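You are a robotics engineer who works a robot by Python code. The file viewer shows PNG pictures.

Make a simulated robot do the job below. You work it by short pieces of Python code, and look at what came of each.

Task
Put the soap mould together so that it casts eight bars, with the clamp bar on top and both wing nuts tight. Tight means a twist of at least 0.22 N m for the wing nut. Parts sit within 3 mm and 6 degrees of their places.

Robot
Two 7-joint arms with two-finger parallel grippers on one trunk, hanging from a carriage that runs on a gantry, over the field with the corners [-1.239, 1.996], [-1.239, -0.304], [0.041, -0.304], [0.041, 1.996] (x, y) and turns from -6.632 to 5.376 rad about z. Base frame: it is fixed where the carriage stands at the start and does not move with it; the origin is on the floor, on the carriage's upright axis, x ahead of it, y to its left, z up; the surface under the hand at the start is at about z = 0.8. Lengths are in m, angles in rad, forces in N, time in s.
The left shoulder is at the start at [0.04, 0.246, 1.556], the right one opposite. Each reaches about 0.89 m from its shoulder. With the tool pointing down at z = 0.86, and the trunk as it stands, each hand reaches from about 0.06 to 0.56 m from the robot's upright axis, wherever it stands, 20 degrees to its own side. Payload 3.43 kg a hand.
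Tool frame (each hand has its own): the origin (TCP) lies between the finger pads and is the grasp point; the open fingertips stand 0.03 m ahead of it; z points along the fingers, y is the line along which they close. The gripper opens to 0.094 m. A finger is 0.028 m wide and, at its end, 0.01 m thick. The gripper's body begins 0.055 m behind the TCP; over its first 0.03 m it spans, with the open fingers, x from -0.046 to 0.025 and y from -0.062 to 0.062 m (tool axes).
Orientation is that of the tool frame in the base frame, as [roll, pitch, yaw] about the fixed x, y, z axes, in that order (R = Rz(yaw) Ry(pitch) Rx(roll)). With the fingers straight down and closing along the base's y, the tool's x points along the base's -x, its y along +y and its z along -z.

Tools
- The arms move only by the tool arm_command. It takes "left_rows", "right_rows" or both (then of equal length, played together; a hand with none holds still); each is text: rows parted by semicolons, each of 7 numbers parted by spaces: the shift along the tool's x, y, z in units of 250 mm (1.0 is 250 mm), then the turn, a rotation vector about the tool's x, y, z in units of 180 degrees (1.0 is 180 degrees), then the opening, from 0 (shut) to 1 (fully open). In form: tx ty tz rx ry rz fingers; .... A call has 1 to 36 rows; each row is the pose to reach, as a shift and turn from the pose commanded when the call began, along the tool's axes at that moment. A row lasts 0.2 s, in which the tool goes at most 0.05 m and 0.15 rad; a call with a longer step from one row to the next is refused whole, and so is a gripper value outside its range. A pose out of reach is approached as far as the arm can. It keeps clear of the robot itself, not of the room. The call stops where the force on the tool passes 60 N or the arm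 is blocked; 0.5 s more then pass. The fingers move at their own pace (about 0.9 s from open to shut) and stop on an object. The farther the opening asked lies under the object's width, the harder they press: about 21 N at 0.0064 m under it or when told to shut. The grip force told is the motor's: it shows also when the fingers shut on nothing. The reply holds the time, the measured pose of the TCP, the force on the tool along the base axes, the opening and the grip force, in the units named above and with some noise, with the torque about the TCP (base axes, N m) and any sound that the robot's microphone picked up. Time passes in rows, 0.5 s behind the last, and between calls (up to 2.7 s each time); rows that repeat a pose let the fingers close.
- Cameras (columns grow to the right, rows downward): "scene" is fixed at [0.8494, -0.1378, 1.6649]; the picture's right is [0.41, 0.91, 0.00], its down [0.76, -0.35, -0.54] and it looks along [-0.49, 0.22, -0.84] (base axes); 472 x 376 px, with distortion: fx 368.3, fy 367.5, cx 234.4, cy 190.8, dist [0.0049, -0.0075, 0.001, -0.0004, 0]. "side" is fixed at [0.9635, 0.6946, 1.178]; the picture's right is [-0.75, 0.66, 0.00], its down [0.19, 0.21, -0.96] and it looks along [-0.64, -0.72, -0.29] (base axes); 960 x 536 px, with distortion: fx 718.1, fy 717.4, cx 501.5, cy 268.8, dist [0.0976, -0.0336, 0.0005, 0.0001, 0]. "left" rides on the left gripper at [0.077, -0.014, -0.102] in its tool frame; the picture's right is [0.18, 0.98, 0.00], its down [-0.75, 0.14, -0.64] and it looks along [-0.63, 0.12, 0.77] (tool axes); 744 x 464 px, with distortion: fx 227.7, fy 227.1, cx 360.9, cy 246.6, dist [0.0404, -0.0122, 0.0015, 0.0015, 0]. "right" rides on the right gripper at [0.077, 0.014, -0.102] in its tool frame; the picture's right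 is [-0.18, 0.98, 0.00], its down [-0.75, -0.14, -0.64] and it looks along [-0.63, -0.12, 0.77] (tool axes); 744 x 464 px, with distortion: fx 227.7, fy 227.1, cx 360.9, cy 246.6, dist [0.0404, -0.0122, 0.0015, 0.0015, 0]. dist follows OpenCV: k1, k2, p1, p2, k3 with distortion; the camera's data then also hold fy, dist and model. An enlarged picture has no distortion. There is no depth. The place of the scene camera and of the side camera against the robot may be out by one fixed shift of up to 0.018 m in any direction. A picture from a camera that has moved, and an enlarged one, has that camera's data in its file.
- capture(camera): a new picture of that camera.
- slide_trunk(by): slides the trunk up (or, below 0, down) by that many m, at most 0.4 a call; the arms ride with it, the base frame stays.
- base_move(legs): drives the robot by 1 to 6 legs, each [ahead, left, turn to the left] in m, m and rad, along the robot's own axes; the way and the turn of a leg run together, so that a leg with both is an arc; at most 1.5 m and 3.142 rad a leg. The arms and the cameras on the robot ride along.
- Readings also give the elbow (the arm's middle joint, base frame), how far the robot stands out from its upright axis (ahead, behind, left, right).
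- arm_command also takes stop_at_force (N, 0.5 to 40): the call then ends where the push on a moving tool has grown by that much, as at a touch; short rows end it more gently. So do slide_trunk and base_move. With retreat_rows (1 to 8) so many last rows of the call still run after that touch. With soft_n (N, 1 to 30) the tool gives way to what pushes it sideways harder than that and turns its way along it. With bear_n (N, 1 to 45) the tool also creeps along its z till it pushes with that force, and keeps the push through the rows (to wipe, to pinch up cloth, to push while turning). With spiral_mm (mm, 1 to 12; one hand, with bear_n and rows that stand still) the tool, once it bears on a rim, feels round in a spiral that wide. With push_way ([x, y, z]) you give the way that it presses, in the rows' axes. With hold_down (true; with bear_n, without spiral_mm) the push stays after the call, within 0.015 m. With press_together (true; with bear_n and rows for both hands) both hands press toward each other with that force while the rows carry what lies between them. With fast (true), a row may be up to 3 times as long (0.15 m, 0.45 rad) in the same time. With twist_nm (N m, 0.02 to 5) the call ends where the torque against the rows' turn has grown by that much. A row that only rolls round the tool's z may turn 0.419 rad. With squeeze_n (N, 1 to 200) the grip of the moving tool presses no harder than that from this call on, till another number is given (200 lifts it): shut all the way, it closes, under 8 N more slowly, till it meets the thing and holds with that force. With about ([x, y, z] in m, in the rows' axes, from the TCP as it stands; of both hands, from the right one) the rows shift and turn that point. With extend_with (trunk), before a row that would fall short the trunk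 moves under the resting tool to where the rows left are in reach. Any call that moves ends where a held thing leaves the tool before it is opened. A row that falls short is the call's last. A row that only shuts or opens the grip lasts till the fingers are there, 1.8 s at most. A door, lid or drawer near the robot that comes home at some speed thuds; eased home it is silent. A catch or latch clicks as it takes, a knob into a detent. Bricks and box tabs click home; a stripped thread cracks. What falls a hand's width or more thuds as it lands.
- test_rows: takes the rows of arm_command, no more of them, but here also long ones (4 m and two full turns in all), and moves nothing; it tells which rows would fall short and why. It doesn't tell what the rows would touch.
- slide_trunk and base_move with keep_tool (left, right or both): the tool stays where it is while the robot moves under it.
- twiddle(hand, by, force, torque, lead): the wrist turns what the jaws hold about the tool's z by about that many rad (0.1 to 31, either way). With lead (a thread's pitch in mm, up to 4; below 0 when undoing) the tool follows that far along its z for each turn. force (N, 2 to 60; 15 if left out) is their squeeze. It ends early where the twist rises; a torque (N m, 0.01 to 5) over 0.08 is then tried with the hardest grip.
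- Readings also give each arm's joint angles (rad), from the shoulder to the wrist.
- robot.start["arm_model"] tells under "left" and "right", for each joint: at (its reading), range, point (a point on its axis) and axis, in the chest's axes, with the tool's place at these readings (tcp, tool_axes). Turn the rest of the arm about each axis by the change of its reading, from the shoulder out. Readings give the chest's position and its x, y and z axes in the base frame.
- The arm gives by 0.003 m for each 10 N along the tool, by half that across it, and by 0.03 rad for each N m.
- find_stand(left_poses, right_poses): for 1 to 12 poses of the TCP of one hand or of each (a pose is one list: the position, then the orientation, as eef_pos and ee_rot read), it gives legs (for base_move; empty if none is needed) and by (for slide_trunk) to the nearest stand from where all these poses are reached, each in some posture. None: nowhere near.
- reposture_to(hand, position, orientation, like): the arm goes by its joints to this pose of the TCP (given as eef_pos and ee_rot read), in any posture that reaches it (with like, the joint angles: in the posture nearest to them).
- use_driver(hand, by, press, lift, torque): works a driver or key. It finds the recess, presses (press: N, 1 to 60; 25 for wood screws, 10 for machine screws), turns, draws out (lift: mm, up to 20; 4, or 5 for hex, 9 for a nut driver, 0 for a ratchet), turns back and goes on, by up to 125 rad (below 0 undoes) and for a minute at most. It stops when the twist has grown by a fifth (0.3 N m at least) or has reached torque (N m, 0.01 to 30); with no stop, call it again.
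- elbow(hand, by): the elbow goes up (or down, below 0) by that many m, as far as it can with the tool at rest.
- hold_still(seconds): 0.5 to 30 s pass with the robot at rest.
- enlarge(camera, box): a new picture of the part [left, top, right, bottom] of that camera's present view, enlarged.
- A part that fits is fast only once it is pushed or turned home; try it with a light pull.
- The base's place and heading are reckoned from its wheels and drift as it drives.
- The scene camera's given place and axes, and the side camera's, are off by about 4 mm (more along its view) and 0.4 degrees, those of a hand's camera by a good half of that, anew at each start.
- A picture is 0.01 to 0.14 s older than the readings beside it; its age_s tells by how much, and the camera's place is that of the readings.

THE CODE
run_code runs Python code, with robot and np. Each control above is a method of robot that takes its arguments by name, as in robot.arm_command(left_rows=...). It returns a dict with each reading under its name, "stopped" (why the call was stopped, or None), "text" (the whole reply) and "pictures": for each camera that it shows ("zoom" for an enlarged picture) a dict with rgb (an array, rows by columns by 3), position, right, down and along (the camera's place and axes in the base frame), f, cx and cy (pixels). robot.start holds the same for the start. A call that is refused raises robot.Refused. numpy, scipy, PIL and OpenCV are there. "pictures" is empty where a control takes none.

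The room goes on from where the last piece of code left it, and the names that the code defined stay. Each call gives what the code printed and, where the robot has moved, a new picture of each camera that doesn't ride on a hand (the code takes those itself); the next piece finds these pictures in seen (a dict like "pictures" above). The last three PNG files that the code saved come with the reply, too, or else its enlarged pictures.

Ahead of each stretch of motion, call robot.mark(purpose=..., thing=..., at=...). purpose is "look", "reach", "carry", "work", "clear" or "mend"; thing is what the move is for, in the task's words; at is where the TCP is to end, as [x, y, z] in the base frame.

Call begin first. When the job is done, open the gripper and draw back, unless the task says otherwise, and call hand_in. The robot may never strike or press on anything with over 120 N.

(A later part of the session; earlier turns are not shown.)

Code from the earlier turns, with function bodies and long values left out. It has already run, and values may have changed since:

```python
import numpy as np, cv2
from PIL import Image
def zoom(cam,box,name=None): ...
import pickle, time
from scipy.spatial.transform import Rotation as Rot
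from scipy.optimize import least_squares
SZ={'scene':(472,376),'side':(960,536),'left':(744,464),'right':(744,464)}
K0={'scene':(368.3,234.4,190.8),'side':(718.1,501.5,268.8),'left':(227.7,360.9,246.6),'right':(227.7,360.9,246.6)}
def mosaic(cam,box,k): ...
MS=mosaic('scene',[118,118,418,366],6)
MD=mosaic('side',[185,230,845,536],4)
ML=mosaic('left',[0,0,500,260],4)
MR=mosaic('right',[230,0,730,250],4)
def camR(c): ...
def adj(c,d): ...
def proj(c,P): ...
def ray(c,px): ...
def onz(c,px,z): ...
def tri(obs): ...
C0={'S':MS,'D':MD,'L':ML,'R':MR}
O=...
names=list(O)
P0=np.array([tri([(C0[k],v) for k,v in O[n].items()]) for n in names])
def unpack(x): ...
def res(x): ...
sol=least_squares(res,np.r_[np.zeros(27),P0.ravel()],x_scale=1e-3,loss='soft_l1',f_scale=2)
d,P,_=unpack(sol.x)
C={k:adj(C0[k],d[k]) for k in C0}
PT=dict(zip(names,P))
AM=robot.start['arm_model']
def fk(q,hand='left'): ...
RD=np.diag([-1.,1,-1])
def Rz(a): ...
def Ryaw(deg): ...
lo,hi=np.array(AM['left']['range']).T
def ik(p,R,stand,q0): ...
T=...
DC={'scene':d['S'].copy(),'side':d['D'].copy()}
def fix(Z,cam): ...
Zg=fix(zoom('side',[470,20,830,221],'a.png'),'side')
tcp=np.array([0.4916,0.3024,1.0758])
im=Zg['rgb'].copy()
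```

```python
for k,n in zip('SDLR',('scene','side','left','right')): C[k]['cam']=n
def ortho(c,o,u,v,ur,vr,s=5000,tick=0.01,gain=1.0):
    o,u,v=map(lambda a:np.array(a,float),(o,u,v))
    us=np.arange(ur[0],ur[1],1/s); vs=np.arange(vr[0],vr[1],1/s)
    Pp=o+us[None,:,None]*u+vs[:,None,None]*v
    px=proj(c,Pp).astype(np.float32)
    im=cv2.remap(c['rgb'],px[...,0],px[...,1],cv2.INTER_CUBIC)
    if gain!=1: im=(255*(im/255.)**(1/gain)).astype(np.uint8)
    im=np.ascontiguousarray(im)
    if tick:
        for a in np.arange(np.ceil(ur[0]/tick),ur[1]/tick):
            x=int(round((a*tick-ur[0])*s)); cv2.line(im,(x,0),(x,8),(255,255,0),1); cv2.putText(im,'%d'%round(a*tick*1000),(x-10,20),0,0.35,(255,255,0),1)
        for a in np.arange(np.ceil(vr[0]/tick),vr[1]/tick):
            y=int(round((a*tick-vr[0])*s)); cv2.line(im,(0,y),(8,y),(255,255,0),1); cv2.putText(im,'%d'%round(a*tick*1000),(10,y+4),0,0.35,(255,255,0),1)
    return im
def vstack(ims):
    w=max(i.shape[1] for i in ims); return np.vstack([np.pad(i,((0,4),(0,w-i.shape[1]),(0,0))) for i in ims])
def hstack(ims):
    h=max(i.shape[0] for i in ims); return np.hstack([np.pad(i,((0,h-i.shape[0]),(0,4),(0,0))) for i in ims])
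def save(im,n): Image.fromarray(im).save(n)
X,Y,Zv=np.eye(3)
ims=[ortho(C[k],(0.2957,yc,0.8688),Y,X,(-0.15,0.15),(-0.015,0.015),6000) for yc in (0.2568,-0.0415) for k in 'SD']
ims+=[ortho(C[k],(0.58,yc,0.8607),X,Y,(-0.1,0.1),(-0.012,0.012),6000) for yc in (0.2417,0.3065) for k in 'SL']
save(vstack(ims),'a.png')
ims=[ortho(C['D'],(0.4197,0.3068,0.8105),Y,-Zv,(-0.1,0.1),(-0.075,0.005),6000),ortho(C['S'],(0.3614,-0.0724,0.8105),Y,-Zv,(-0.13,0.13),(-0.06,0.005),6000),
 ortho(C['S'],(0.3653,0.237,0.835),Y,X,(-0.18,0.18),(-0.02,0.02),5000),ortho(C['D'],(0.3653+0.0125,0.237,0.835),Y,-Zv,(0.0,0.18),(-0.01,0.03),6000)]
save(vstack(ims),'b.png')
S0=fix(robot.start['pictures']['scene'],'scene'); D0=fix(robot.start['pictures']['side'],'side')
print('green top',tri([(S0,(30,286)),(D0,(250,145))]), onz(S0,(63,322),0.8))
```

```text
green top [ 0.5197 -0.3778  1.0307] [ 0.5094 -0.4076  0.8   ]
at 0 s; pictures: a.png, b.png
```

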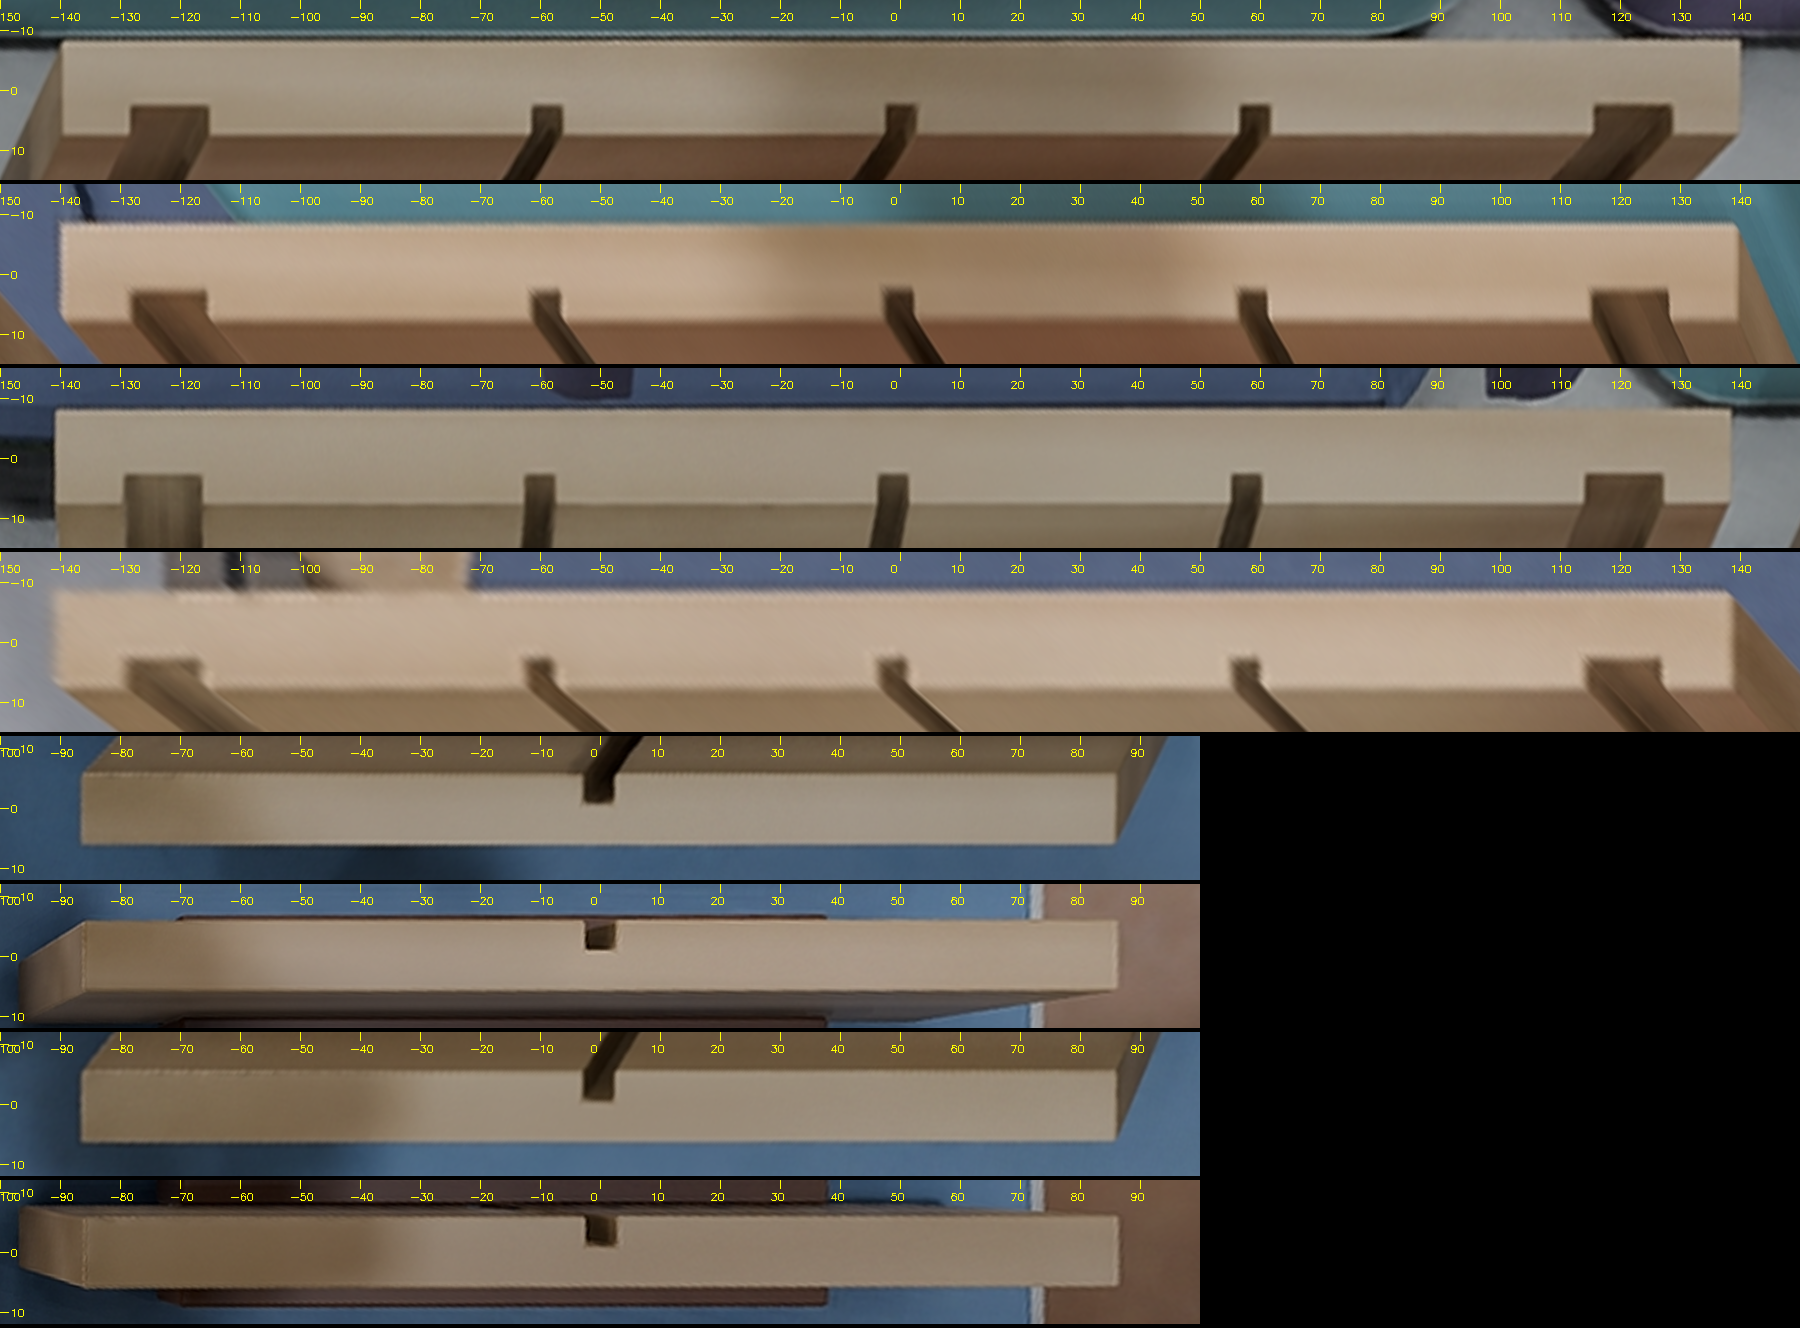

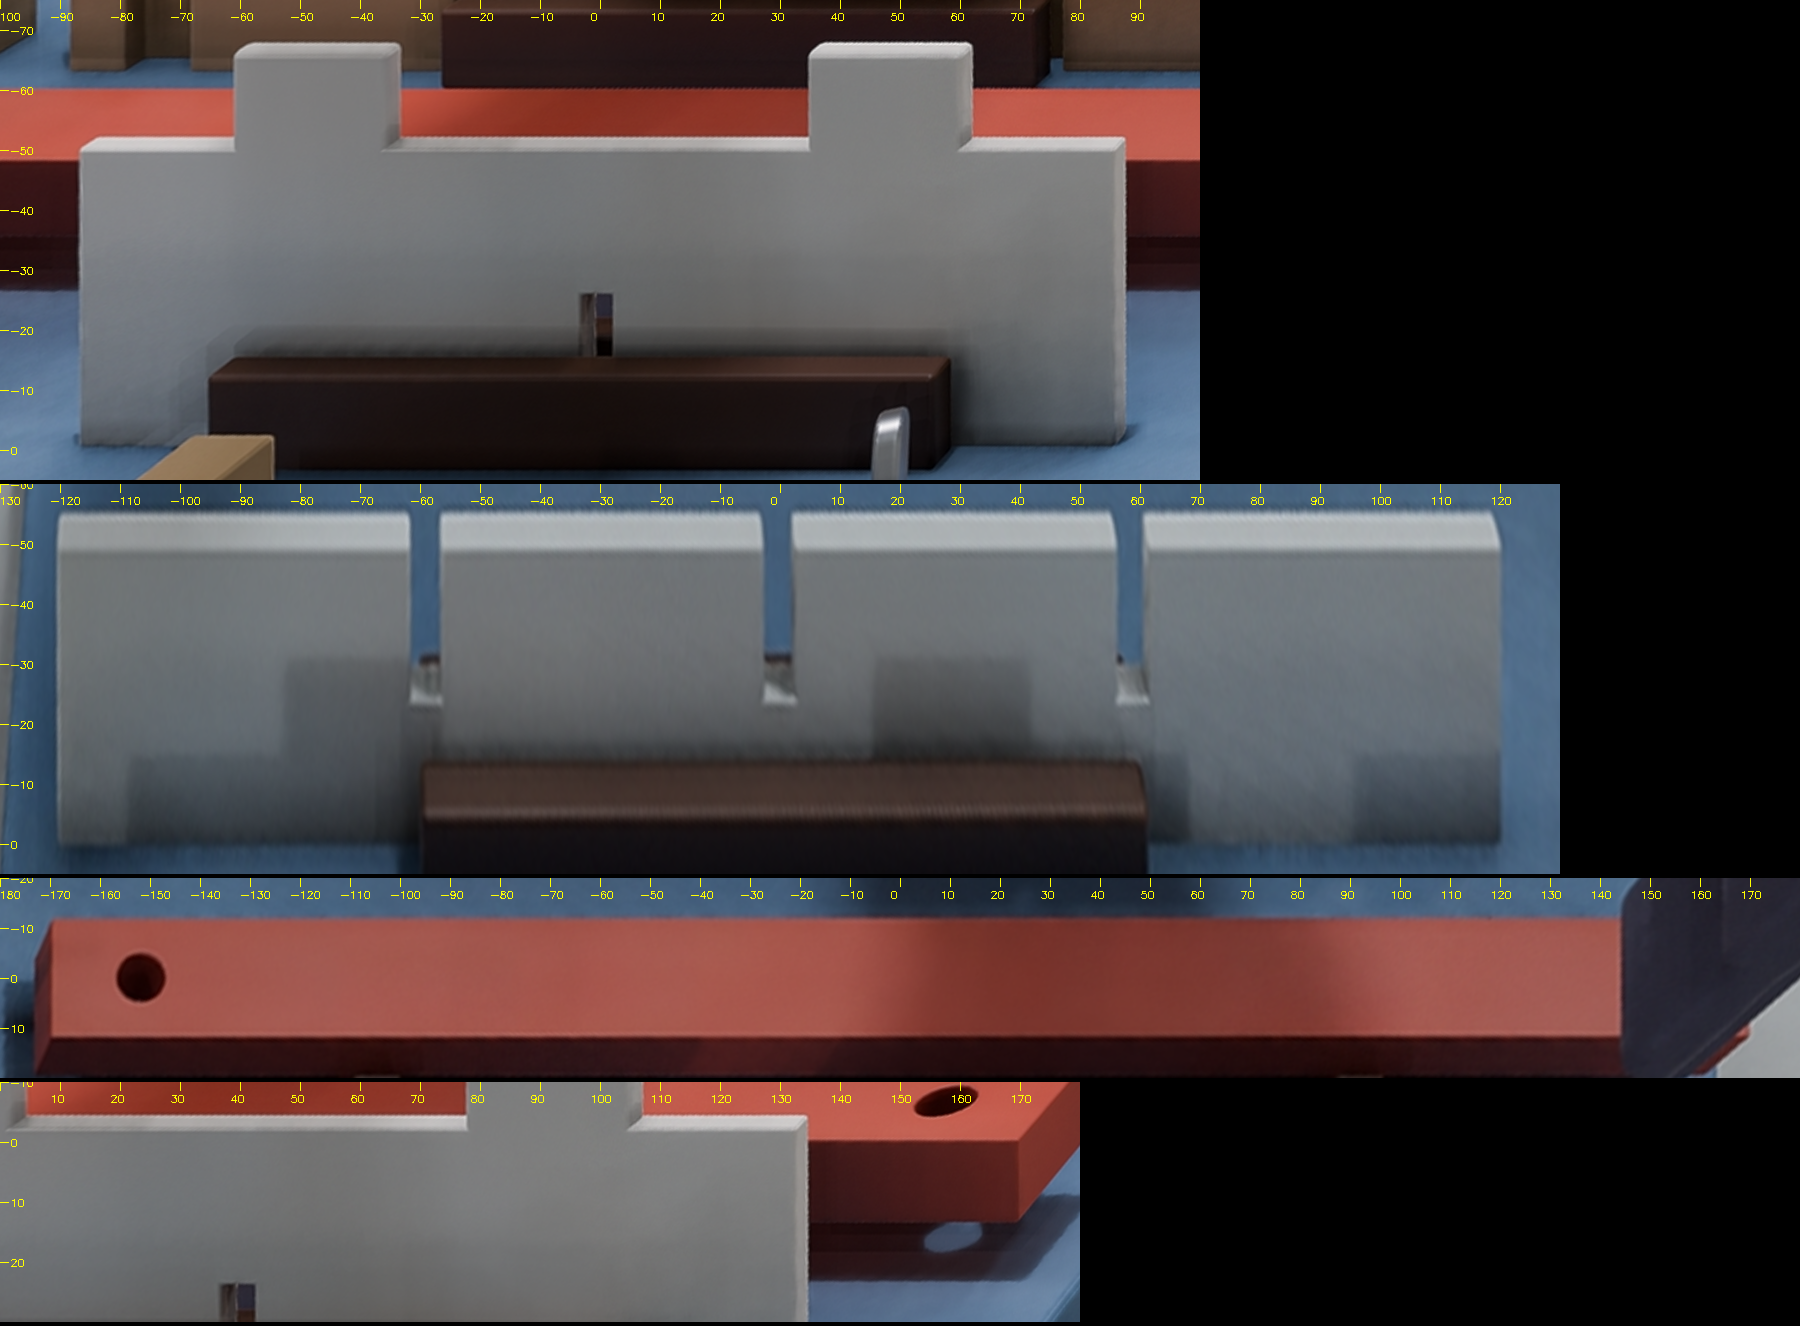

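```python
from scipy.ndimage import map_coordinates, gaussian_filter
mm=1e-3
def prism(poly,axis,a,b):
    # poly CCW in the plane of the two other axes (cyclic order), extruded along axis from a to b
    i,j=(axis+1)%3,(axis+2)%3; E=[]; poly=np.array(poly,float); n=len(poly)
    area=sum(poly[k][0]*poly[(k+1)%n][1]-poly[k][1]*poly[(k+1)%n][0] for k in range(n))
    if area<0: poly=poly[::-1]
    def P3(p,h): v=np.zeros(3); v[i],v[j],v[axis]=p[0],p[1],h; return v
    ax=np.eye(3)[axis]; N=[]
    for k in range(n):
        dd=poly[(k+1)%n]-poly[k]; dd=dd/np.linalg.norm(dd); N.append(P3((dd[1],-dd[0]),0))
    for k in range(n):
        p,q=poly[k],poly[(k+1)%n]
        E.append((P3(p,b),P3(q,b),N[k],ax)); E.append((P3(p,a),P3(q,a),N[k],-ax))
        if np.cross(N[k-1],N[k])@ax>0: E.append((P3(p,a),P3(p,b),N[k-1],N[k]))
    return E
def sample(E,step=2*mm,marg=0.9*mm):
    out=[]
    for p,q,n1,n2 in E:
        L=np.linalg.norm(q-p); 
        if L<2*marg: continue
        k=max(2,int((L-2*marg)/step)+1) if L<0.07 else int(L/(2*step))
        for s in np.linspace(marg,L-marg,k+2)[1:-1] if L<0.007 else np.linspace(marg*1.5,L-marg*1.5,k): out.append(np.r_[p+(q-p)*s/L,(q-p)/L,n1,n2])
    return np.array(out)
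def box(x0,x1,y0,y1,z0,z1): return np.array([[x0,y0,z0],[x1,y1,z1]],float)*mm
def slotted(L,t,h,slots):
    poly=[(-t/2,-L/2),(t/2,-L/2)]; B=[box(-t/2,t/2-5,-L/2,L/2,0,h)]; y0=-L/2
    for c,w in slots:
        poly+=[(t/2,c-w/2),(t/2-5,c-w/2),(t/2-5,c+w/2),(t/2,c+w/2)]; B.append(box(t/2-5.5,t/2,y0,c-w/2,0,h)); y0=c+w/2
    poly+=[(t/2,L/2),(-t/2,L/2)]; B.append(box(t/2-5.5,t/2,y0,L/2,0,h))
    return dict(S=sample(prism(np.array(poly)*mm,2,0,h*mm)),B=B,L=L*mm,t=t*mm,h=h*mm)
def circ(c,r,n=16):
    return np.array([np.r_[np.array(c)+r*np.array([np.cos(a),np.sin(a),0]),-np.sin(a),np.cos(a),0,0,0,1,0,0,1] for a in np.arange(n)*2*np.pi/n])
MOD={}
MOD['W']=slotted(280,16,58,[(-122,13.2),(-59,5.2),(0,5.2),(59,5.2),(122,13.2)])
MOD['E']=slotted(172.8,12,50,[(0,5.2)])
poly=[(-120.4,0),(120.4,0),(120.4,50)]
for c in (59,0,-59): poly+=[(c+2.6,50),(c+2.6,24.4),(c-2.6,24.4),(c-2.6,50)]
poly+=[(-120.4,50)]
MOD['L']=dict(S=sample(prism(np.array(poly)*mm,0,-2*mm,2*mm)),B=[box(-2,2,-120.4,120.4,0,24.4)]+[box(-2,2,a,b,24,50) for a,b in((-120.4,-61.6),(-56.4,-2.6),(2.6,56.4),(61.6,120.4))],L=.2408,t=.004,h=.05)
poly=[(-86.4,0),(-2.6,0),(-2.6,25.6),(2.6,25.6),(2.6,0),(86.4,0),(86.4,50),(60.5,50),(60.5,66),(35,66),(35,50),(-35,50),(-35,66),(-60.5,66),(-60.5,50),(-86.4,50)]
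MOD['C']=dict(S=sample(prism(np.array(poly)*mm,0,-2*mm,2*mm)),B=[box(-2,2,-86.4,-2.6,0,50),box(-2,2,2.6,86.4,0,50),box(-2,2,-3,3,25.6,50),box(-2,2,35,60.5,49,66),box(-2,2,-60.5,-35,49,66)],L=.1728,t=.004,h=.05)
rect=lambda a,b,c=0,d=0:np.array([(c-a,d-b),(c+a,d-b),(c+a,d+b),(c-a,d+b)])*mm
MOD['R']=dict(S=np.vstack([sample(prism(rect(12,170),2,0,14*mm)),circ((0,.152,.014),.0048),circ((0,-.152,.014),.0048)]),B=[box(-12,12,-170,170,0,14)],L=.34,t=.024,h=.014)
Eb=[e for e in prism(rect(112.2,174),2,-30*mm,0) if max(e[0][2],e[1][2])>-1e-6]
for cx_ in (-90,90):
    r_=rect(8.6,140.6,cx_)
    for k in range(4): Eb.append((np.r_[r_[k],0],np.r_[r_[(k+1)%4],0],Zv,Zv))
MOD['B']=dict(S=sample(Eb),B=[box(-112.2,112.2,-174,174,-30,-8),box(-81.4,81.4,-174,174,-9,0),box(-112.2,-98.6,-174,174,-9,0),box(98.6,112.2,-174,174,-9,0),box(-112,112,140.6,174,-9,0),box(-112,112,-174,-140.6,-9,0),box(-4.5,4.5,147.5,156.5,0,80),box(-4.5,4.5,-156.5,-147.5,0,80)])
PO={ # name: [model, position, rotation matrix]
'B':['B',np.array([0.5718,0.0072,0.8405]),np.eye(3)],
'W1':['W',np.array([0.2953,-0.0428,0.8107]),np.eye(3)],'W2':['W',np.array([0.2953,0.2568,0.8107]),np.eye(3)],
'E1':['E',np.array([0.58,0.2417,0.8107]),Rz(-np.pi/2)],'E2':['E',np.array([0.58,0.3065,0.8107]),Rz(-np.pi/2)],
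'LD':['L',np.array([0.3594,-0.0726,0.8107]),np.eye(3)],
'C1':['C',np.array([0.4175,-0.0926,0.8107]),np.eye(3)],'C2':['C',np.array([0.4175,0.107,0.8107]),np.eye(3)],'C3':['C',np.array([0.4176,0.3065,0.8107]),np.eye(3)],
'R':['R',np.array([0.3651,0.237,0.821]),np.eye(3)]}
RAILS=[(PO[n][1].copy(),PO[n][2].copy(),box(-MOD[PO[n][0]]['t']*500-7,MOD[PO[n][0]]['t']*500+7,-62,62,-2,16.5)) for n in PO if n not in 'BR']
def gripper_boxes(p,R,w):
    h=w*500
    B=[box(-15.5,15.5,h-0.5,h+16,-55,31.5),box(-15.5,15.5,-h-16,-h+0.5,-55,31.5),box(-27,27,-64,64,-135,-52),box(-48,-20,-22,22,-110,-53),box(-45,45,-48,48,-260,-112)]
    return [(p,R,b) for b in B]
def occluded(cpos,Pw,boxes):
    occ=np.zeros(len(Pw),bool)
    for t,R,b in boxes:
        o=(cpos-t)@R; q=(Pw-t)@R; dd=q-o; dd[np.abs(dd)<1e-12]=1e-12
        t0=(b[0]+1e-4-o)/dd; t1=(b[1]-1e-4-o)/dd
        tn=np.minimum(t0,t1).max(1); tf=np.maximum(t0,t1).min(1)
        occ|=(tn<tf)&(tn<1)&(tn>0)
    return occ
def prep(c):
    if 'g' not in c:
        c['g']=gaussian_filter((c['rgb'].astype(np.float32)/255)**0.8*255,(0.8,0.8,0)); c['ok']=cv2.erode((c['rgb'].max(2)>0).astype(np.uint8),np.ones((9,9),np.uint8))
    return c
def allboxes(PO,extra):
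    return [(t,R,b) for m,t,R in PO.values() for b in MOD[m]['B']]+RAILS+extra
def visible(c,name,PO,boxes):
    m,t,R=PO[name]; S=MOD[m]['S']; Pw=S[:,:3]@R.T+t; v=c['position']-Pw; v/=np.linalg.norm(v,axis=1)[:,None]
    f1=(S[:,6:9]@R.T*v).sum(1); f2=(S[:,9:12]@R.T*v).sum(1)
    ok=(np.maximum(f1,f2)>0.02)&(-v@c['along']>0.2)
    u=proj(c,Pw); H,W=c['rgb'].shape[:2]
    ok&=(u[:,0]>6)&(u[:,0]<W-7)&(u[:,1]>6)&(u[:,1]<H-7)
    # skip edges that rest on something (shaded)
    if m!='B' and (t[2]<0.8125 or abs(t[2]-0.8405)<0.002 and abs(t[0]-0.572)<0.1): ok&=S[:,2]>1e-4
    idx=np.where(ok)[0]; idx=idx[c['ok'][u[idx,1].astype(int),u[idx,0].astype(int)]>0]
    return idx[~occluded(c['position'],Pw[idx],boxes)]
def findedges(c,name,PO,boxes,rng):
    idx=visible(c,name,PO,boxes); m,t,R=PO[name]; S=MOD[m]['S'][idx]
    if len(idx)==0: return None
    Pw=S[:,:3]@R.T+t; u=proj(c,Pw); tg=proj(c,Pw+S[:,3:6]@R.T*1e-3)-u; ln=np.linalg.norm(tg,axis=1); tg/=ln[:,None]; nr=np.c_[-tg[:,1],tg[:,0]]
    sc=c['f']/((Pw-c['position'])@c['along'])*1e-3  # px per mm
    N=int(np.ceil(max(2.5,rng*sc.max())))+2; s=np.arange(-N,N+0.01,0.5)
    prof=0
    for a in (-1.5,0,1.5):
        q=u[:,None,:]+nr[:,None,:]*s[None,:,None]+tg[:,None,:]*a
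        prof=prof+np.stack([map_coordinates(c['g'][...,k],[q[...,1],q[...,0]],order=1,mode='nearest') for k in range(3)],-1)/3
    g=np.linalg.norm(prof[:,2:]-prof[:,:-2],axis=2); s2=s[1:-1]
    pk=np.zeros_like(g,bool); pk[:,1:-1]=(g[:,1:-1]>=g[:,:-2])&(g[:,1:-1]>g[:,2:])
    lim=np.maximum(2.5,rng*sc)[:,None]
    score=np.where(pk&(g>2.5)&(np.abs(s2)[None]<=lim),np.sqrt(g)*np.exp(-0.5*(s2[None]/(0.7*lim))**2),0)
    j=score.argmax(1); k=np.arange(len(j)); good=(score[k,j]>0)&(ln>0.25*sc); j=np.clip(j,1,len(s2)-2)
    a,b,cc=g[k,j-1],g[k,j],g[k,j+1]; off=s2[j]+0.5*0.5*(a-cc)/np.minimum(a-2*b+cc,-1e-6)
    w=np.minimum(1,b/10)/np.hypot(0.5,0.12*sc)
    return dict(P=S[good,:3],u=(u+nr*off[:,None])[good],n=nr[good],w=w[good],sc=sc[good],nvis=len(idx))
def fit(cams,PO,free,camfree,extra,use=None,rngs=(2,1,0.6,0.5),verbose=True):
    # free: {part: sigma6}; camfree: {key: sigma6}; cams: {key: [pictures]} (pictures of one key share a correction)
    PO={k:[v[0],v[1].copy(),v[2].copy()] for k,v in PO.items()}; P00={k:(v[1].copy(),v[2].copy()) for k,v in PO.items()}
    for k in cams: 
        for c in cams[k]: prep(c)
    fn=list(free); cn=list(camfree); x=np.zeros(6*(len(fn)+len(cn))); sig=np.concatenate([free[k] for k in fn]+[camfree[k] for k in cn])
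    def state(x):
        for i,k in enumerate(fn): PO[k][1]=P00[k][0]+x[6*i:6*i+3]; PO[k][2]=Rot.from_rotvec(x[6*i+3:6*i+6]).as_matrix()@P00[k][1]
        dd={k:x[6*(len(fn)+i):6*(len(fn)+i)+6] for i,k in enumerate(cn)}
        return {k:[adj(c,dd[k]) if k in dd else c for c in cams[k]] for k in cams},dd
    for rng in rngs:
        cc,_=state(x); boxes=allboxes(PO,extra); M=[]
        for k in cc:
            for ci,c in enumerate(cc[k]):
                for n in (use or PO):
                    if n not in free and k not in camfree: continue
                    e=findedges(c,n,PO,boxes,rng)
                    if e and len(e['P']): M.append((k,ci,n,e))
        def r(x):
            cc,_=state(x)
            return np.concatenate([((proj(cc[k][ci],e['P']@PO[n][2].T+PO[n][1])-e['u'])*e['n']).sum(1)*e['w'] for k,ci,n,e in M])
        cs=max(1.0,rng*1.5)
        for it in range(4):
            r0=r(x)
            if it%2==0: J=np.stack([(r(x+1e-6*np.eye(len(x))[i])-r0)/1e-6 for i in range(len(x))],1)
            w=1/(1+(r0/cs)**2)/9
            H=J.T@(J*w[:,None])+np.diag(1/sig**2); x=x-np.linalg.solve(H,J.T@(w*r0)+x/sig**2)
    cc,dd=state(x); sd=np.sqrt(np.diag(np.linalg.inv(H)))
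    if verbose:
        for i,k in enumerate(fn):
            inf={}
            for kk,ci,n,e in M:
                if n==k:
                    rr=((proj(cc[kk][ci],e['P']@PO[n][2].T+PO[n][1])-e['u'])*e['n']).sum(1)/e['sc']; inf[kk+str(ci)]='%d/%d %.2f'%(len(rr),e['nvis'],np.median(np.abs(rr)))
            print(k,np.round(PO[k][1]*1e3,2),'rpy',np.round(Rot.from_matrix(PO[k][2]).as_euler('xyz',degrees=True),2),'sd',np.round(sd[6*i:6*i+3]*1e3,2),inf)
        for k in dd: print('cam',k,np.round(dd[k]*1e3,2))
    return PO,cc,dd
def overlay(c,PO,extra,names=None):
    im=c['rgb'].copy(); prep(c); boxes=allboxes(PO,extra)
    for n in (names or PO):
        m,t,R=PO[n]; idx=visible(c,n,PO,boxes)
        for u in proj(c,MOD[m]['S'][idx,:3]@R.T+t): cv2.circle(im,(int(u[0]*16),int(u[1]*16)),16,(0,255,0),-1,cv2.LINE_AA,4)
    return im
GB0=gripper_boxes(np.array([0.4916,0.3024,1.0758]),RD,0.094)+gripper_boxes(np.array([0.4595,-0.0593,1.1595]),RD,0.094)
t0=time.time()
free={n:np.array([2e-3,2e-3,1e-3,.003,.01,.01]) for n in PO}; free['B']=np.array([1e-5,1e-5,1e-5,1e-5,1e-5,1e-5])
PO1,cc1,dd1=fit({k:[C[k]] for k in 'SDLR'},PO,free,{k:np.array([3e-3]*3+[.005]*3) for k in 'SDLR'},GB0)
print(time.time()-t0)
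save(overlay(cc1['S'][0],PO1,GB0),'a.png')
```

```text
B [571.8   7.2 840.5] rpy [-0.  0. -0.] sd [0.01 0.01 0.01] {'S0': '566/624 0.21', 'D0': '613/613 0.13', 'L0': '464/464 0.15', 'R0': '531/531 0.19'}
W1 [294.6  -43.02 810.2 ] rpy [0.04 0.05 0.  ] sd [0.16 0.12 0.12] {'S0': '527/527 0.07', 'D0': '524/526 0.06'}
W2 [294.53 257.1  810.45] rpy [0.06 0.03 0.01] sd [0.14 0.13 0.14] {'S0': '568/571 0.08', 'D0': '579/579 0.05'}
E1 [579.87 241.99 810.65] rpy [ -0.     0.09 -90.02] sd [0.08 0.12 0.1 ] {'S0': '210/210 0.11', 'D0': '174/174 0.13', 'L0': '181/181 0.13', 'R0': '203/210 0.09'}
E2 [579.78 306.97 810.66] rpy [  0.     0.03 -89.92] sd [0.09 0.13 0.12] {'S0': '210/210 0.14', 'D0': '178/178 0.09', 'L0': '205/210 0.15', 'R0': '209/210 0.11'}
LD [359.74 -73.08 810.24] rpy [0.04 0.03 0.  ] sd [0.15 0.12 0.1 ] {'S0': '398/398 0.05', 'D0': '351/356 0.08', 'R0': '287/408 0.05'}
C1 [417.69 -93.15 810.25] rpy [0.02 0.21 0.02] sd [0.15 0.13 0.1 ] {'S0': '243/243 0.10', 'D0': '270/270 0.12', 'R0': '172/244 0.06'}
C2 [417.72 106.91 810.42] rpy [0.05 0.14 0.01] sd [0.1  0.11 0.09] {'S0': '274/274 0.11', 'D0': '267/276 0.11', 'L0': '196/198 0.07', 'R0': '199/274 0.09'}
C3 [417.7  307.04 810.66] rpy [0.03 0.12 0.03] sd [0.12 0.12 0.12] {'S0': '270/271 0.11', 'D0': '275/280 0.10', 'L0': '119/135 0.09', 'R0': '248/265 0.15'}
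R [364.69 237.05 820.66] rpy [ 0.05 -0.31  0.03] sd [0.09 0.12 0.12] {'S0': '291/291 0.11', 'D0': '163/163 0.04', 'L0': '114/115 0.08', 'R0': '80/80 0.08'}
cam S [ 1.09 -0.19  0.81 -0.13  0.57  0.43]
cam D [-0.35  1.75  1.19  0.44 -1.2   1.2 ]
cam L [-0.65 -0.54  0.72  2.31 -0.27  1.53]
cam R [ 0.29 -1.15  0.58  1.81  1.13  1.37]
2.384788990020752
at 0 s; pictures: a.png
```

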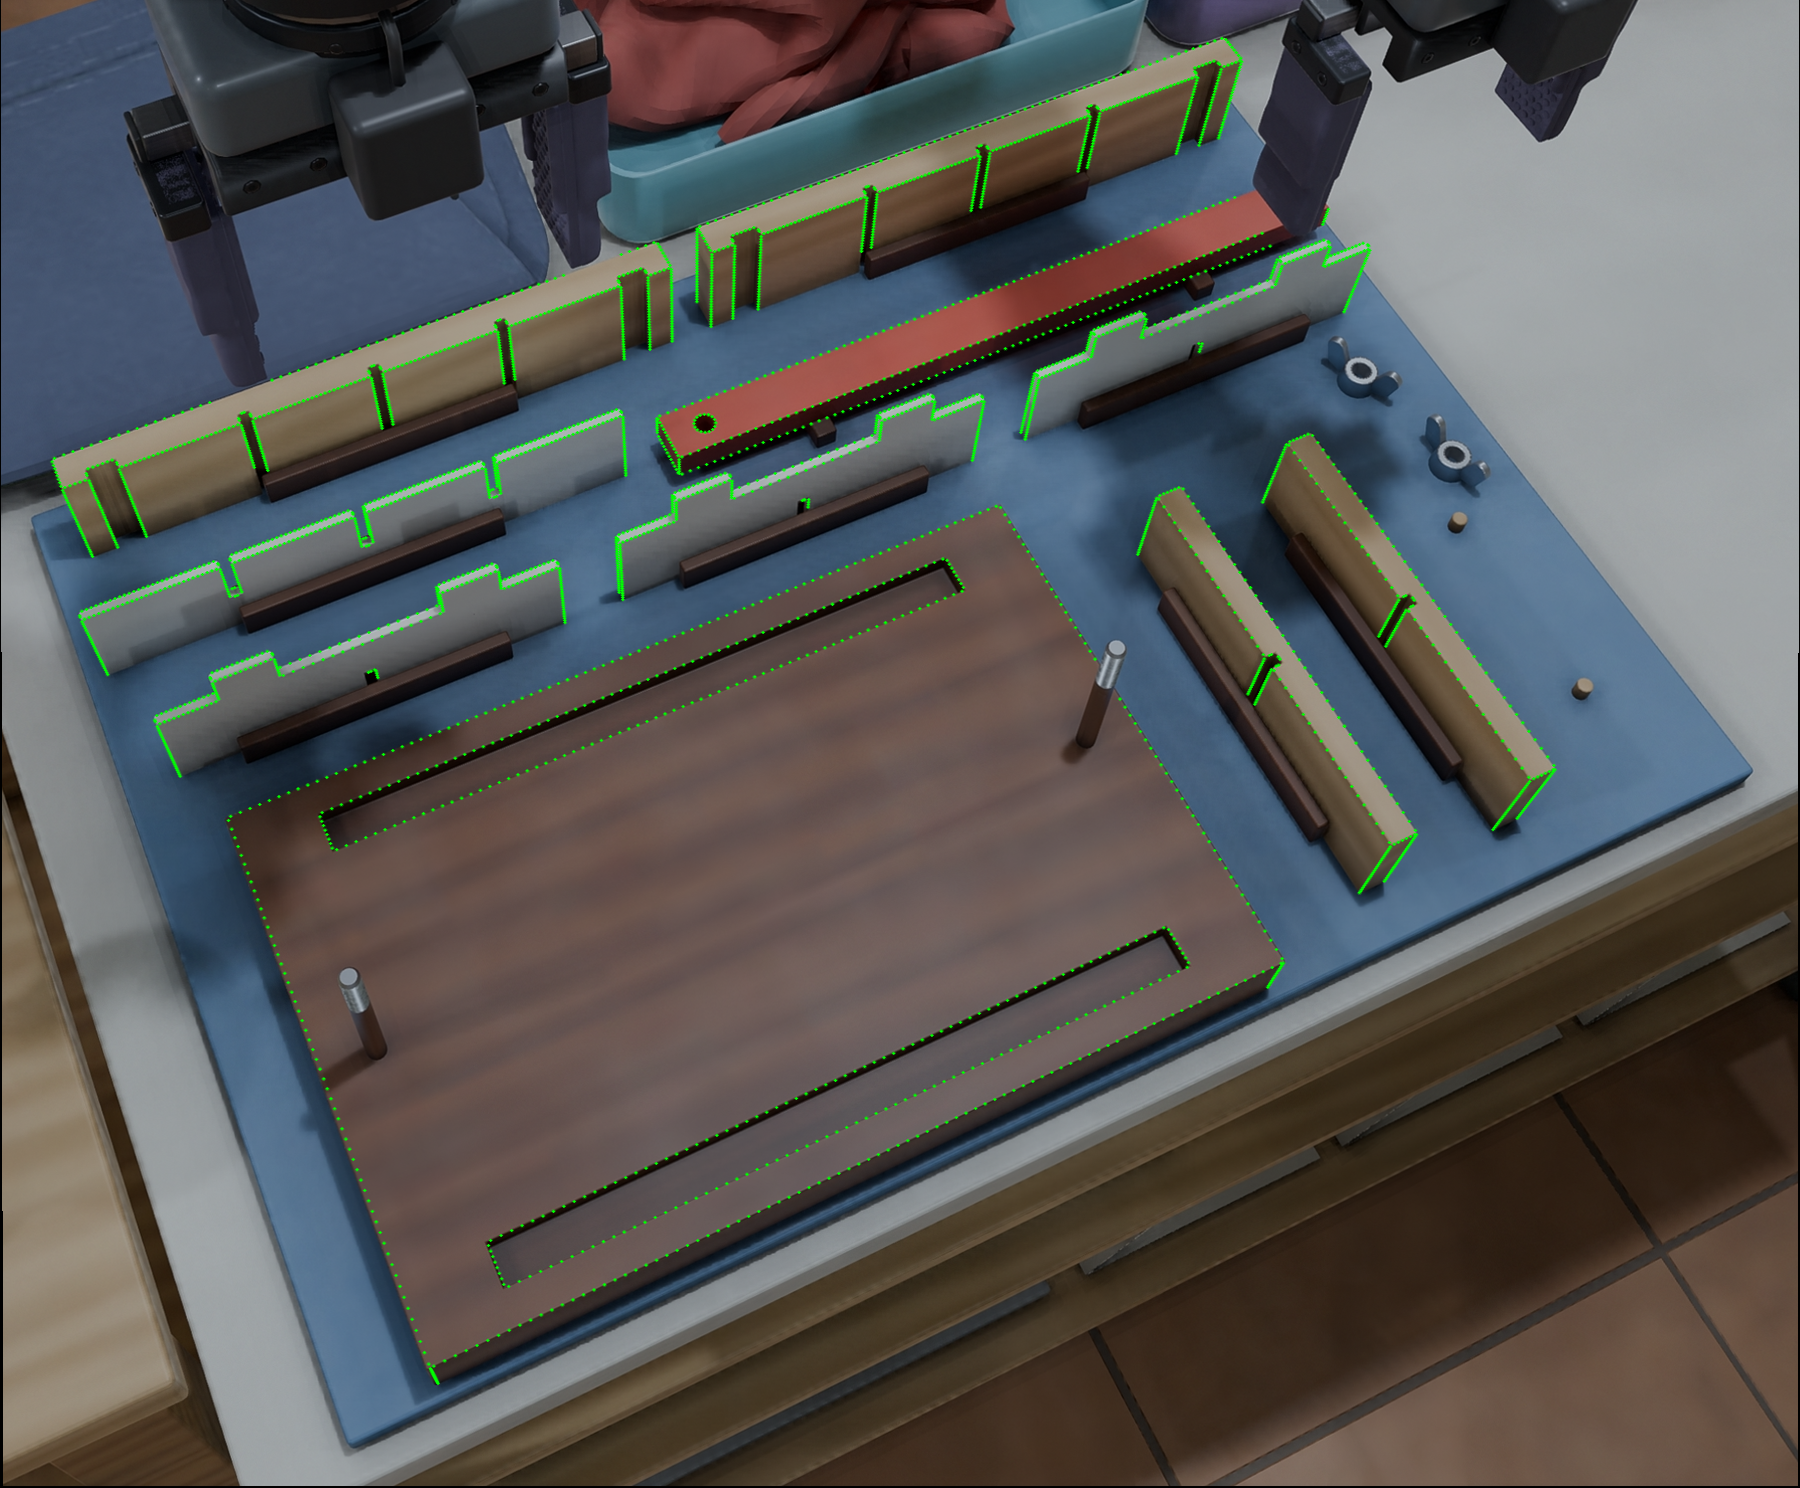

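```python
def mkbase(a,b,gx,gw,gl):
    Eb=[e for e in prism(rect(a,b),2,-30*mm,0) if max(e[0][2],e[1][2])>-1e-6]
    for cx_ in (-gx,gx):
        r_=rect(gw,gl,cx_)
        for k in range(4): Eb.append((np.r_[r_[k],0],np.r_[r_[(k+1)%4],0],Zv,Zv))
    MOD['B']['S']=sample(Eb)
bd=np.array([112.2,174,90,8.6,140.6])
cams={k:[C[k]] for k in 'SDLR'}
for it in range(3):
    mkbase(*bd)
    PO1,cc1,dd1=fit(cams,PO,free,{k:np.array([3e-3]*3+[.005]*3) for k in 'SDLR'},GB0,verbose=(it==2))
    boxes=allboxes(PO1,GB0); ES=[(cc1[k][0],findedges(cc1[k][0],'B',PO1,boxes,0.7)) for k in 'SDLR']
    def rr(dv):
        out=[]
        for c,e in ES:
            Pl=e['P'].copy(); outer=(np.abs(Pl[:,0])>0.105)|(np.abs(Pl[:,1])>0.16); sx=np.sign(Pl[:,0]); sy=np.sign(Pl[:,1])
            Pl[:,0]+=np.where(outer,dv[0]*Pl[:,0]/bd[0],sx*dv[2]*mm+dv[3]*(Pl[:,0]-sx*bd[2]*mm)/bd[3]); Pl[:,1]+=np.where(outer,dv[1]*Pl[:,1]/bd[1],dv[4]*Pl[:,1]/bd[4])
            out.append(((proj(c,Pl+PO1['B'][1])-e['u'])*e['n']).sum(1)*e['w'])
        return np.concatenate(out)
    dv=least_squares(rr,np.zeros(5),loss='cauchy',diff_step=1e-3).x; bd=bd+dv; print(bd)
```

```text
[112.2867 174.5385  89.9292   8.7262 140.4569]
[112.2899 174.7594  89.9394   8.7259 140.5749]
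B [571.8   7.2 840.5] rpy [ 0.  0. -0.] sd [0.01 0.01 0.01] {'S0': '608/623 0.13', 'D0': '615/615 0.06', 'L0': '462/462 0.07', 'R0': '530/530 0.11'}
W1 [294.63 -42.73 810.3 ] rpy [0.01 0.02 0.01] sd [0.16 0.1  0.12] {'S0': '527/527 0.07', 'D0': '524/526 0.06'}
W2 [294.5  257.39 810.36] rpy [0.02 0.05 0.01] sd [0.14 0.11 0.13] {'S0': '568/571 0.08', 'D0': '579/579 0.05'}
E1 [579.84 242.29 810.51] rpy [ -0.02   0.06 -90.04] sd [0.08 0.11 0.09] {'S0': '210/210 0.11', 'D0': '174/174 0.13', 'L0': '181/181 0.14', 'R0': '202/210 0.10'}
E2 [579.75 307.27 810.48] rpy [ -0.02   0.01 -89.93] sd [0.09 0.11 0.1 ] {'S0': '209/210 0.14', 'D0': '178/178 0.09', 'L0': '204/210 0.14', 'R0': '209/210 0.09'}
LD [359.68 -72.78 810.31] rpy [0.01 0.03 0.  ] sd [0.14 0.1  0.1 ] {'S0': '398/398 0.05', 'D0': '352/356 0.08', 'R0': '288/408 0.05'}
C1 [417.66 -92.85 810.34] rpy [0.   0.22 0.01] sd [0.14 0.11 0.09] {'S0': '243/243 0.10', 'D0': '269/270 0.12', 'R0': '172/244 0.06'}
C2 [417.67 107.21 810.39] rpy [ 0.02  0.17 -0.  ] sd [0.1  0.1  0.09] {'S0': '274/274 0.11', 'D0': '267/276 0.11', 'L0': '196/198 0.07', 'R0': '199/274 0.09'}
C3 [417.67 307.36 810.54] rpy [0.01 0.17 0.02] sd [0.12 0.1  0.11] {'S0': '270/271 0.11', 'D0': '274/280 0.10', 'L0': '117/133 0.09', 'R0': '249/266 0.13'}
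R [364.67 237.37 820.57] rpy [ 0.02 -0.28  0.01] sd [0.09 0.1  0.11] {'S0': '294/294 0.11', 'D0': '163/163 0.04', 'L0': '113/114 0.05', 'R0': '80/80 0.09'}
cam S [ 1.42  0.75  0.75 -0.86  1.01  0.48]
cam D [-0.31  2.35  0.74 -0.2  -1.05  1.28]
cam L [-0.23  0.63  0.58 -0.01  0.96  1.03]
cam R [ 0.5  -0.58  0.83  1.11  1.75  1.31]
[112.3056 174.8573  89.9527   8.7258 140.6196]
at 0 s; pictures: none, as the robot has not moved
```

```python
PO=PO1
CAMF={'scene':{k:cc1['S'][0][k] for k in('position','right','down','along')},'side':{k:cc1['D'][0][k] for k in('position','right','down','along')}}
def eul(e): return Rot.from_euler('xyz',e).as_matrix()
# hand-eye: true left camera pose from the given one
cg,ct=ML,cc1['L'][0]
HE_R=camR(ct)@camR(cg).T; HE_t=camR(cg)@(ct['position']-cg['position']); print(HE_t,Rot.from_matrix(HE_R).as_rotvec())
def fix(Z,cam):
    c=dict(Z); c['cam']=cam
    if cam in CAMF: c.update(CAMF[cam])
    elif cam=='left':
        Rg=camR(Z); c['position']=np.array(Z['position'])+Rg.T@HE_t; c['right'],c['down'],c['along']=HE_R@Rg
    return c
ST=dict(p=np.array([0.4915,0.3023,1.0759]),R=RD.copy(),g=1.0,last=robot.start)
LOG=[]
def rep(r,tag=''):
    ST['last']=r; LOG.append((tag,r['text']))
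    pm=np.array(r['left_eef_pos']); Rm=eul(r['left_ee_rot'])
    print(tag,'t',r['time'],'stop',r['stopped'],'| pos',np.round(pm*1e3,1),'err',np.round((pm-ST['p'])*1e3,1),'rot err',np.round(np.degrees(Rot.from_matrix(Rm@ST['R'].T).as_rotvec()),2),'F',r['left_ft_force'],'T',r['left_wrist_torque'],'w',r['left_grip_width'],r['left_grasp_force'],'q',np.round(r['left_joint angles'],2))
    ex=[l for l in r['text'].split('\n') if not l.startswith(('time','left_','right_','trunk','robot x','stands','chest'))]
    if ex: print('   ',ex)
def rows_of(poses):
    out=[]
    for p,rv,g in poses:   # p in base, rv = turn from commanded pose in base axes
        t=ST['R'].T@(p-ST['p'])/0.25; w=ST['R'].T@rv/np.pi
        out.append(' '.join('%.6f'%v for v in np.r_[t,w,g]))
    return '; '.join(out)
def send(poses,tag='',test=False,**kw):
    rows=rows_of(poses)
    if test: print(len(poses),'rows',robot.test_rows(left_rows=rows)['text']); return
    r=robot.arm_command(left_rows=rows,**kw)
    p,rv,g=poses[-1]; ST['p']=np.array(p); ST['R']=Rot.from_rotvec(rv).as_matrix()@ST['R']; ST['g']=g
    rep(r,tag); return r
def smooth(x): x=np.clip(x,0,1); return x*x*(3-2*x)
def plan(pts,R=None,g=None,span=(0,1),v=0.042,w=0.135,rad=0.04,yaw=None,vend=0.012,lend=0.02,v0=0.012,l0=0.015,gat=0):
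    P=[ST['p']]+[np.array(p,float) for p in pts]; Q=[P[0]]
    for i in range(1,len(P)-1):
        a,b,c=P[i-1],P[i],P[i+1]; la,lc=np.linalg.norm(b-a),np.linalg.norm(c-b)
        ra=min(rad,la*(0.5 if i>1 else 1)); rc=min(rad,lc*(0.5 if i<len(P)-2 else 1))
        p0=b+(a-b)*ra/la; p2=b+(c-b)*rc/lc
        Q+=[(1-s)**2*p0+2*s*(1-s)*b+s*s*p2 for s in np.linspace(0,1,20)]
    Q.append(P[-1]); Q=np.array(Q); s=np.r_[0,np.cumsum(np.linalg.norm(np.diff(Q,axis=0),axis=1)+1e-9)]; L=s[-1]
    ss=np.linspace(0,L,600); Q=np.stack([np.interp(ss,s,Q[:,k]) for k in range(3)],1)
    R=ST['R'] if R is None else R
    yw=0 if yaw is None else np.radians(yaw)   # the signed big turn about z; the rest is small
    small=Rot.from_matrix(R@(Rz(yw)@ST['R']).T).as_rotvec()
    a=span[0]; b=L-span[1] if span!=(0,1) else L
    f=np.clip((ss-a)/max(b-a,1e-9),0,1); f=0.5*f+0.5*smooth(f)
    ang=np.hypot(abs(yw),np.linalg.norm(small)) if yaw is not None else np.linalg.norm(small)
    vv=np.minimum(v,np.minimum(v0+np.maximum(ss-l0,0)*0.6,vend+np.maximum(L-ss-lend,0)*0.6))
    dt=np.maximum(np.diff(ss)/vv[1:],np.diff(f)*(abs(yw)+np.linalg.norm(small))/w); T=np.r_[0,np.cumsum(dt)]
    n=max(1,int(np.ceil(T[-1]))); out=[]; g=ST['g'] if g is None else g
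    for t in np.arange(1,n+1)/n*T[-1]:
        p=np.array([np.interp(t,T,Q[:,k]) for k in range(3)]); ff=np.interp(t,T,f)
        rv=(Rot.from_rotvec(small*ff)*Rot.from_rotvec([0,0,yw*ff])).as_rotvec()
        out.append((p,rv,g if np.interp(t,T,ss)>=gat else ST['g']))
    return out
def tiles(cam,pts,k):
    W,H=SZ[cam]; f0,cx0,cy0=K0[cam]
    base=fix(robot.capture(camera=cam)['pictures'][cam],cam) if cam not in CAMF else dict(CAMF[cam],f=f0,cx=cx0,cy=cy0)
    pts=np.asarray(pts); pts=pts[(pts-base['position'])@base['along']>0.01]
    u=proj(base,pts); u=u[(u[:,0]>0)&(u[:,0]<W)&(u[:,1]>0)&(u[:,1]<H)]
    if not len(u): return []
    tw,th=W/k,H/k; lo_=u.min(0)-4; hi_=u.max(0)+4; out=[]
    nx=int(np.ceil((hi_[0]-lo_[0])/(tw*0.97))); ny=int(np.ceil((hi_[1]-lo_[1])/(th*0.97)))
    for y in (np.linspace(lo_[1],hi_[1]-th,ny) if ny>1 else [(lo_[1]+hi_[1]-th)/2]):
        for x in (np.linspace(lo_[0],hi_[0]-tw,nx) if nx>1 else [(lo_[0]+hi_[0]-tw)/2]):
            x=min(max(x,0),W-tw); y=min(max(y,0),H-th)
            if ((u[:,0]>x)&(u[:,0]<x+tw)&(u[:,1]>y)&(u[:,1]<y+th)).any(): out.append(fix(zoom(cam,[round(x),round(y),min(W,round(x+tw)),min(H,round(y+th))]),cam))
    return out
def stitch(T):
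    if not T: return None
    f=np.median([t['f'] for t in T]); c=[]
    for t in T:
        h,w=t['rgb'].shape[:2]; s=f/t['f']; c+=[(-t['cx']*s,-t['cy']*s),((w-1-t['cx'])*s,(h-1-t['cy'])*s)]
    c=np.array(c); cx,cy=-c.min(0); OW,OH=np.ceil(c.max(0)-c.min(0)).astype(int)
    acc=np.zeros((OH,OW,3),np.float32); wt=np.zeros((OH,OW),np.float32)
    for Z in T:
        s=f/Z['f']; M=np.array([[s,0,cx-s*Z['cx']],[0,s,cy-s*Z['cy']]]); h,w=Z['rgb'].shape[:2]
        m=np.clip(np.minimum.outer(np.minimum(np.arange(h),np.arange(h)[::-1]),np.minimum(np.arange(w),np.arange(w)[::-1])).astype(np.float32)-1,0,20)
        m=cv2.warpAffine(m,M,(OW,OH)); acc+=cv2.warpAffine(Z['rgb'].astype(np.float32),M,(OW,OH),flags=cv2.INTER_CUBIC)*m[...,None]; wt+=m
    o={k:T[0][k] for k in('position','right','down','along','cam')}; o.update(rgb=np.clip(acc/np.maximum(wt,1e-6)[...,None],0,255).astype(np.uint8),f=f,cx=cx,cy=cy); return o
def ptsof(names): return np.vstack([MOD[PO[n][0]]['S'][::3,:3]@PO[n][2].T+PO[n][1] for n in names])
def handpic(k=2): 
    return stitch([fix(zoom('left',b),'left') for b in ([0,0,372,232],[186,0,558,232],[372,0,744,232],[60,120,432,352],[312,120,684,352])])
def look(names,hand=True,ks=5.5,kd=4):
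    pts=ptsof(names); V={'S':[stitch(tiles('scene',pts,ks))],'D':[stitch(tiles('side',pts,kd))]}
    if hand: V['L']=[handpic()]
    return {k:v for k,v in V.items() if v[0] is not None}
g36=0.036/0.094
pw=PO['W2'][1]+[0,0,0.058]
pl=plan([pw+[0,0,0.085],pw],Ryaw(90),g36,span=(0,0.06),yaw=90)
send(pl,test=True)
for p,rv,g in pl: print(np.round(p,3),np.round(rv,2))
```

```text
[-0.0006 -0.0006 -0.002 ] [-0.0018 -0.0001  0.0002]
17 rows every row is in reach
[0.482 0.3   1.07 ] [0.   0.   0.04]
[0.47  0.297 1.063] [0.  0.  0.1]
[0.452 0.293 1.051] [0.   0.   0.22]
[0.435 0.289 1.041] [0.   0.   0.35]
[0.419 0.286 1.031] [0.   0.   0.48]
[0.405 0.282 1.022] [0.   0.   0.61]
[0.39  0.279 1.013] [0.   0.   0.74]
[0.376 0.276 1.004] [0.   0.   0.87]
[0.362 0.273 0.995] [0. 0. 1.]
[0.347 0.269 0.986] [0.   0.   1.13]
[0.331 0.266 0.976] [0.   0.   1.26]
[0.314 0.262 0.963] [0.   0.   1.39]
[0.299 0.258 0.941] [0.   0.   1.52]
[0.294 0.257 0.91 ] [0.   0.   1.57]
[0.294 0.257 0.892] [0.   0.   1.57]
[0.294 0.257 0.88 ] [0.   0.   1.57]
[0.294 0.257 0.868] [0.   0.   1.57]
at 0 s; pictures: scene, side
```

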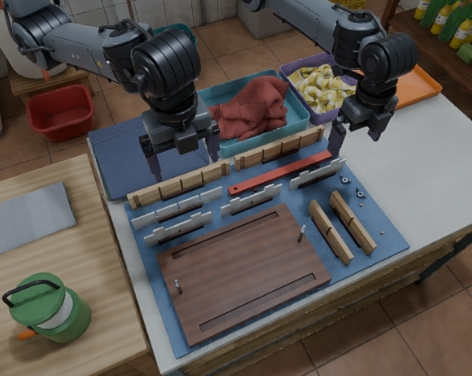

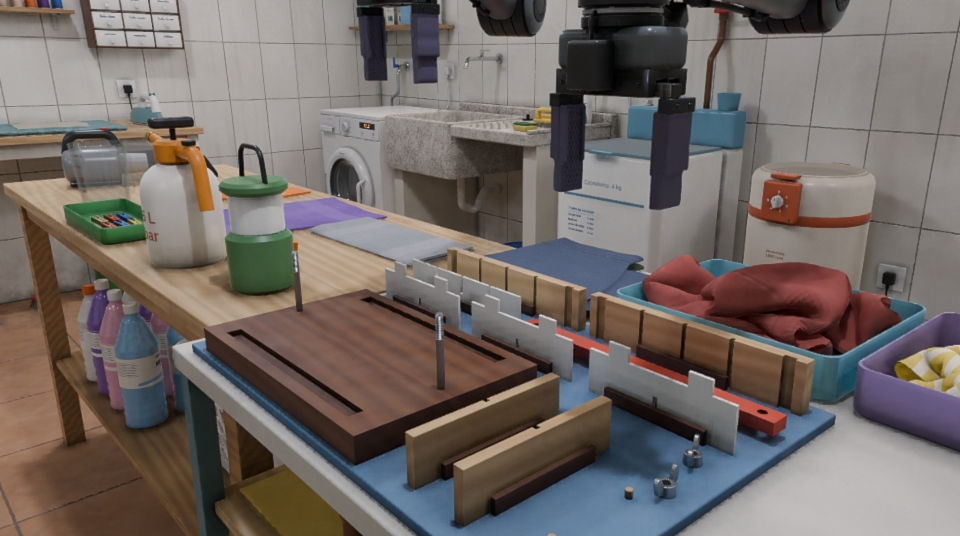

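```python
robot.mark(purpose='reach',thing='long wall of the soap mould',at=pw.tolist())
r=send(pl,'reach W2')
def gb(): 
    r=ST['last']; return gripper_boxes(WT(ST['p']),WR@ST['R'],r['left_grip_width'])+gripper_boxes(WT(np.array(r['right_eef_pos'])),WR@eul(r['right_ee_rot']),r['right_grip_width'])
WR=np.eye(3); Wt=np.zeros(3)
def WT(p): return WR@p+Wt
V=look(['W2'])
SIGL=np.array([4e-3]*3+[.015]*3); SIGP=np.array([3e-3]*3+[.02]*3)
PO2,cc,dd=fit(V,PO,{'W2':SIGP},{'L':SIGL},gb(),rngs=(3,1.5,0.7,0.5))
save(overlay(cc['L'][0],PO2,gb()),'a.png'); save(V['D'][0]['rgb'],'b.png')
```

```text
reach W2 t 3.8 stop None | pos [293.4 257.8 869. ] err [-1.1  0.4  0.6] rot err [-0.11  0.03 -0.07] F [0.9, 0.4, 1.1] T [0.02, -0.03, -0.03] w 0.0356 0.1 q [-0.26 -0.18  0.16  1.47  0.34 -1.16  1.05]
    ["left joints allow a turn about the tool's z of: [6.283, 0.0]"]
W2 [294.43 257.34 810.35] rpy [0.01 0.   0.01] sd [0.11 0.04 0.06] {'S0': '427/428 0.10', 'D0': '501/501 0.06', 'L0': '147/189 0.09'}
cam L [ 2.48 -1.34  0.61  3.82 12.16  0.65]
at 4 s; pictures: scene, side, a.png, b.png
```

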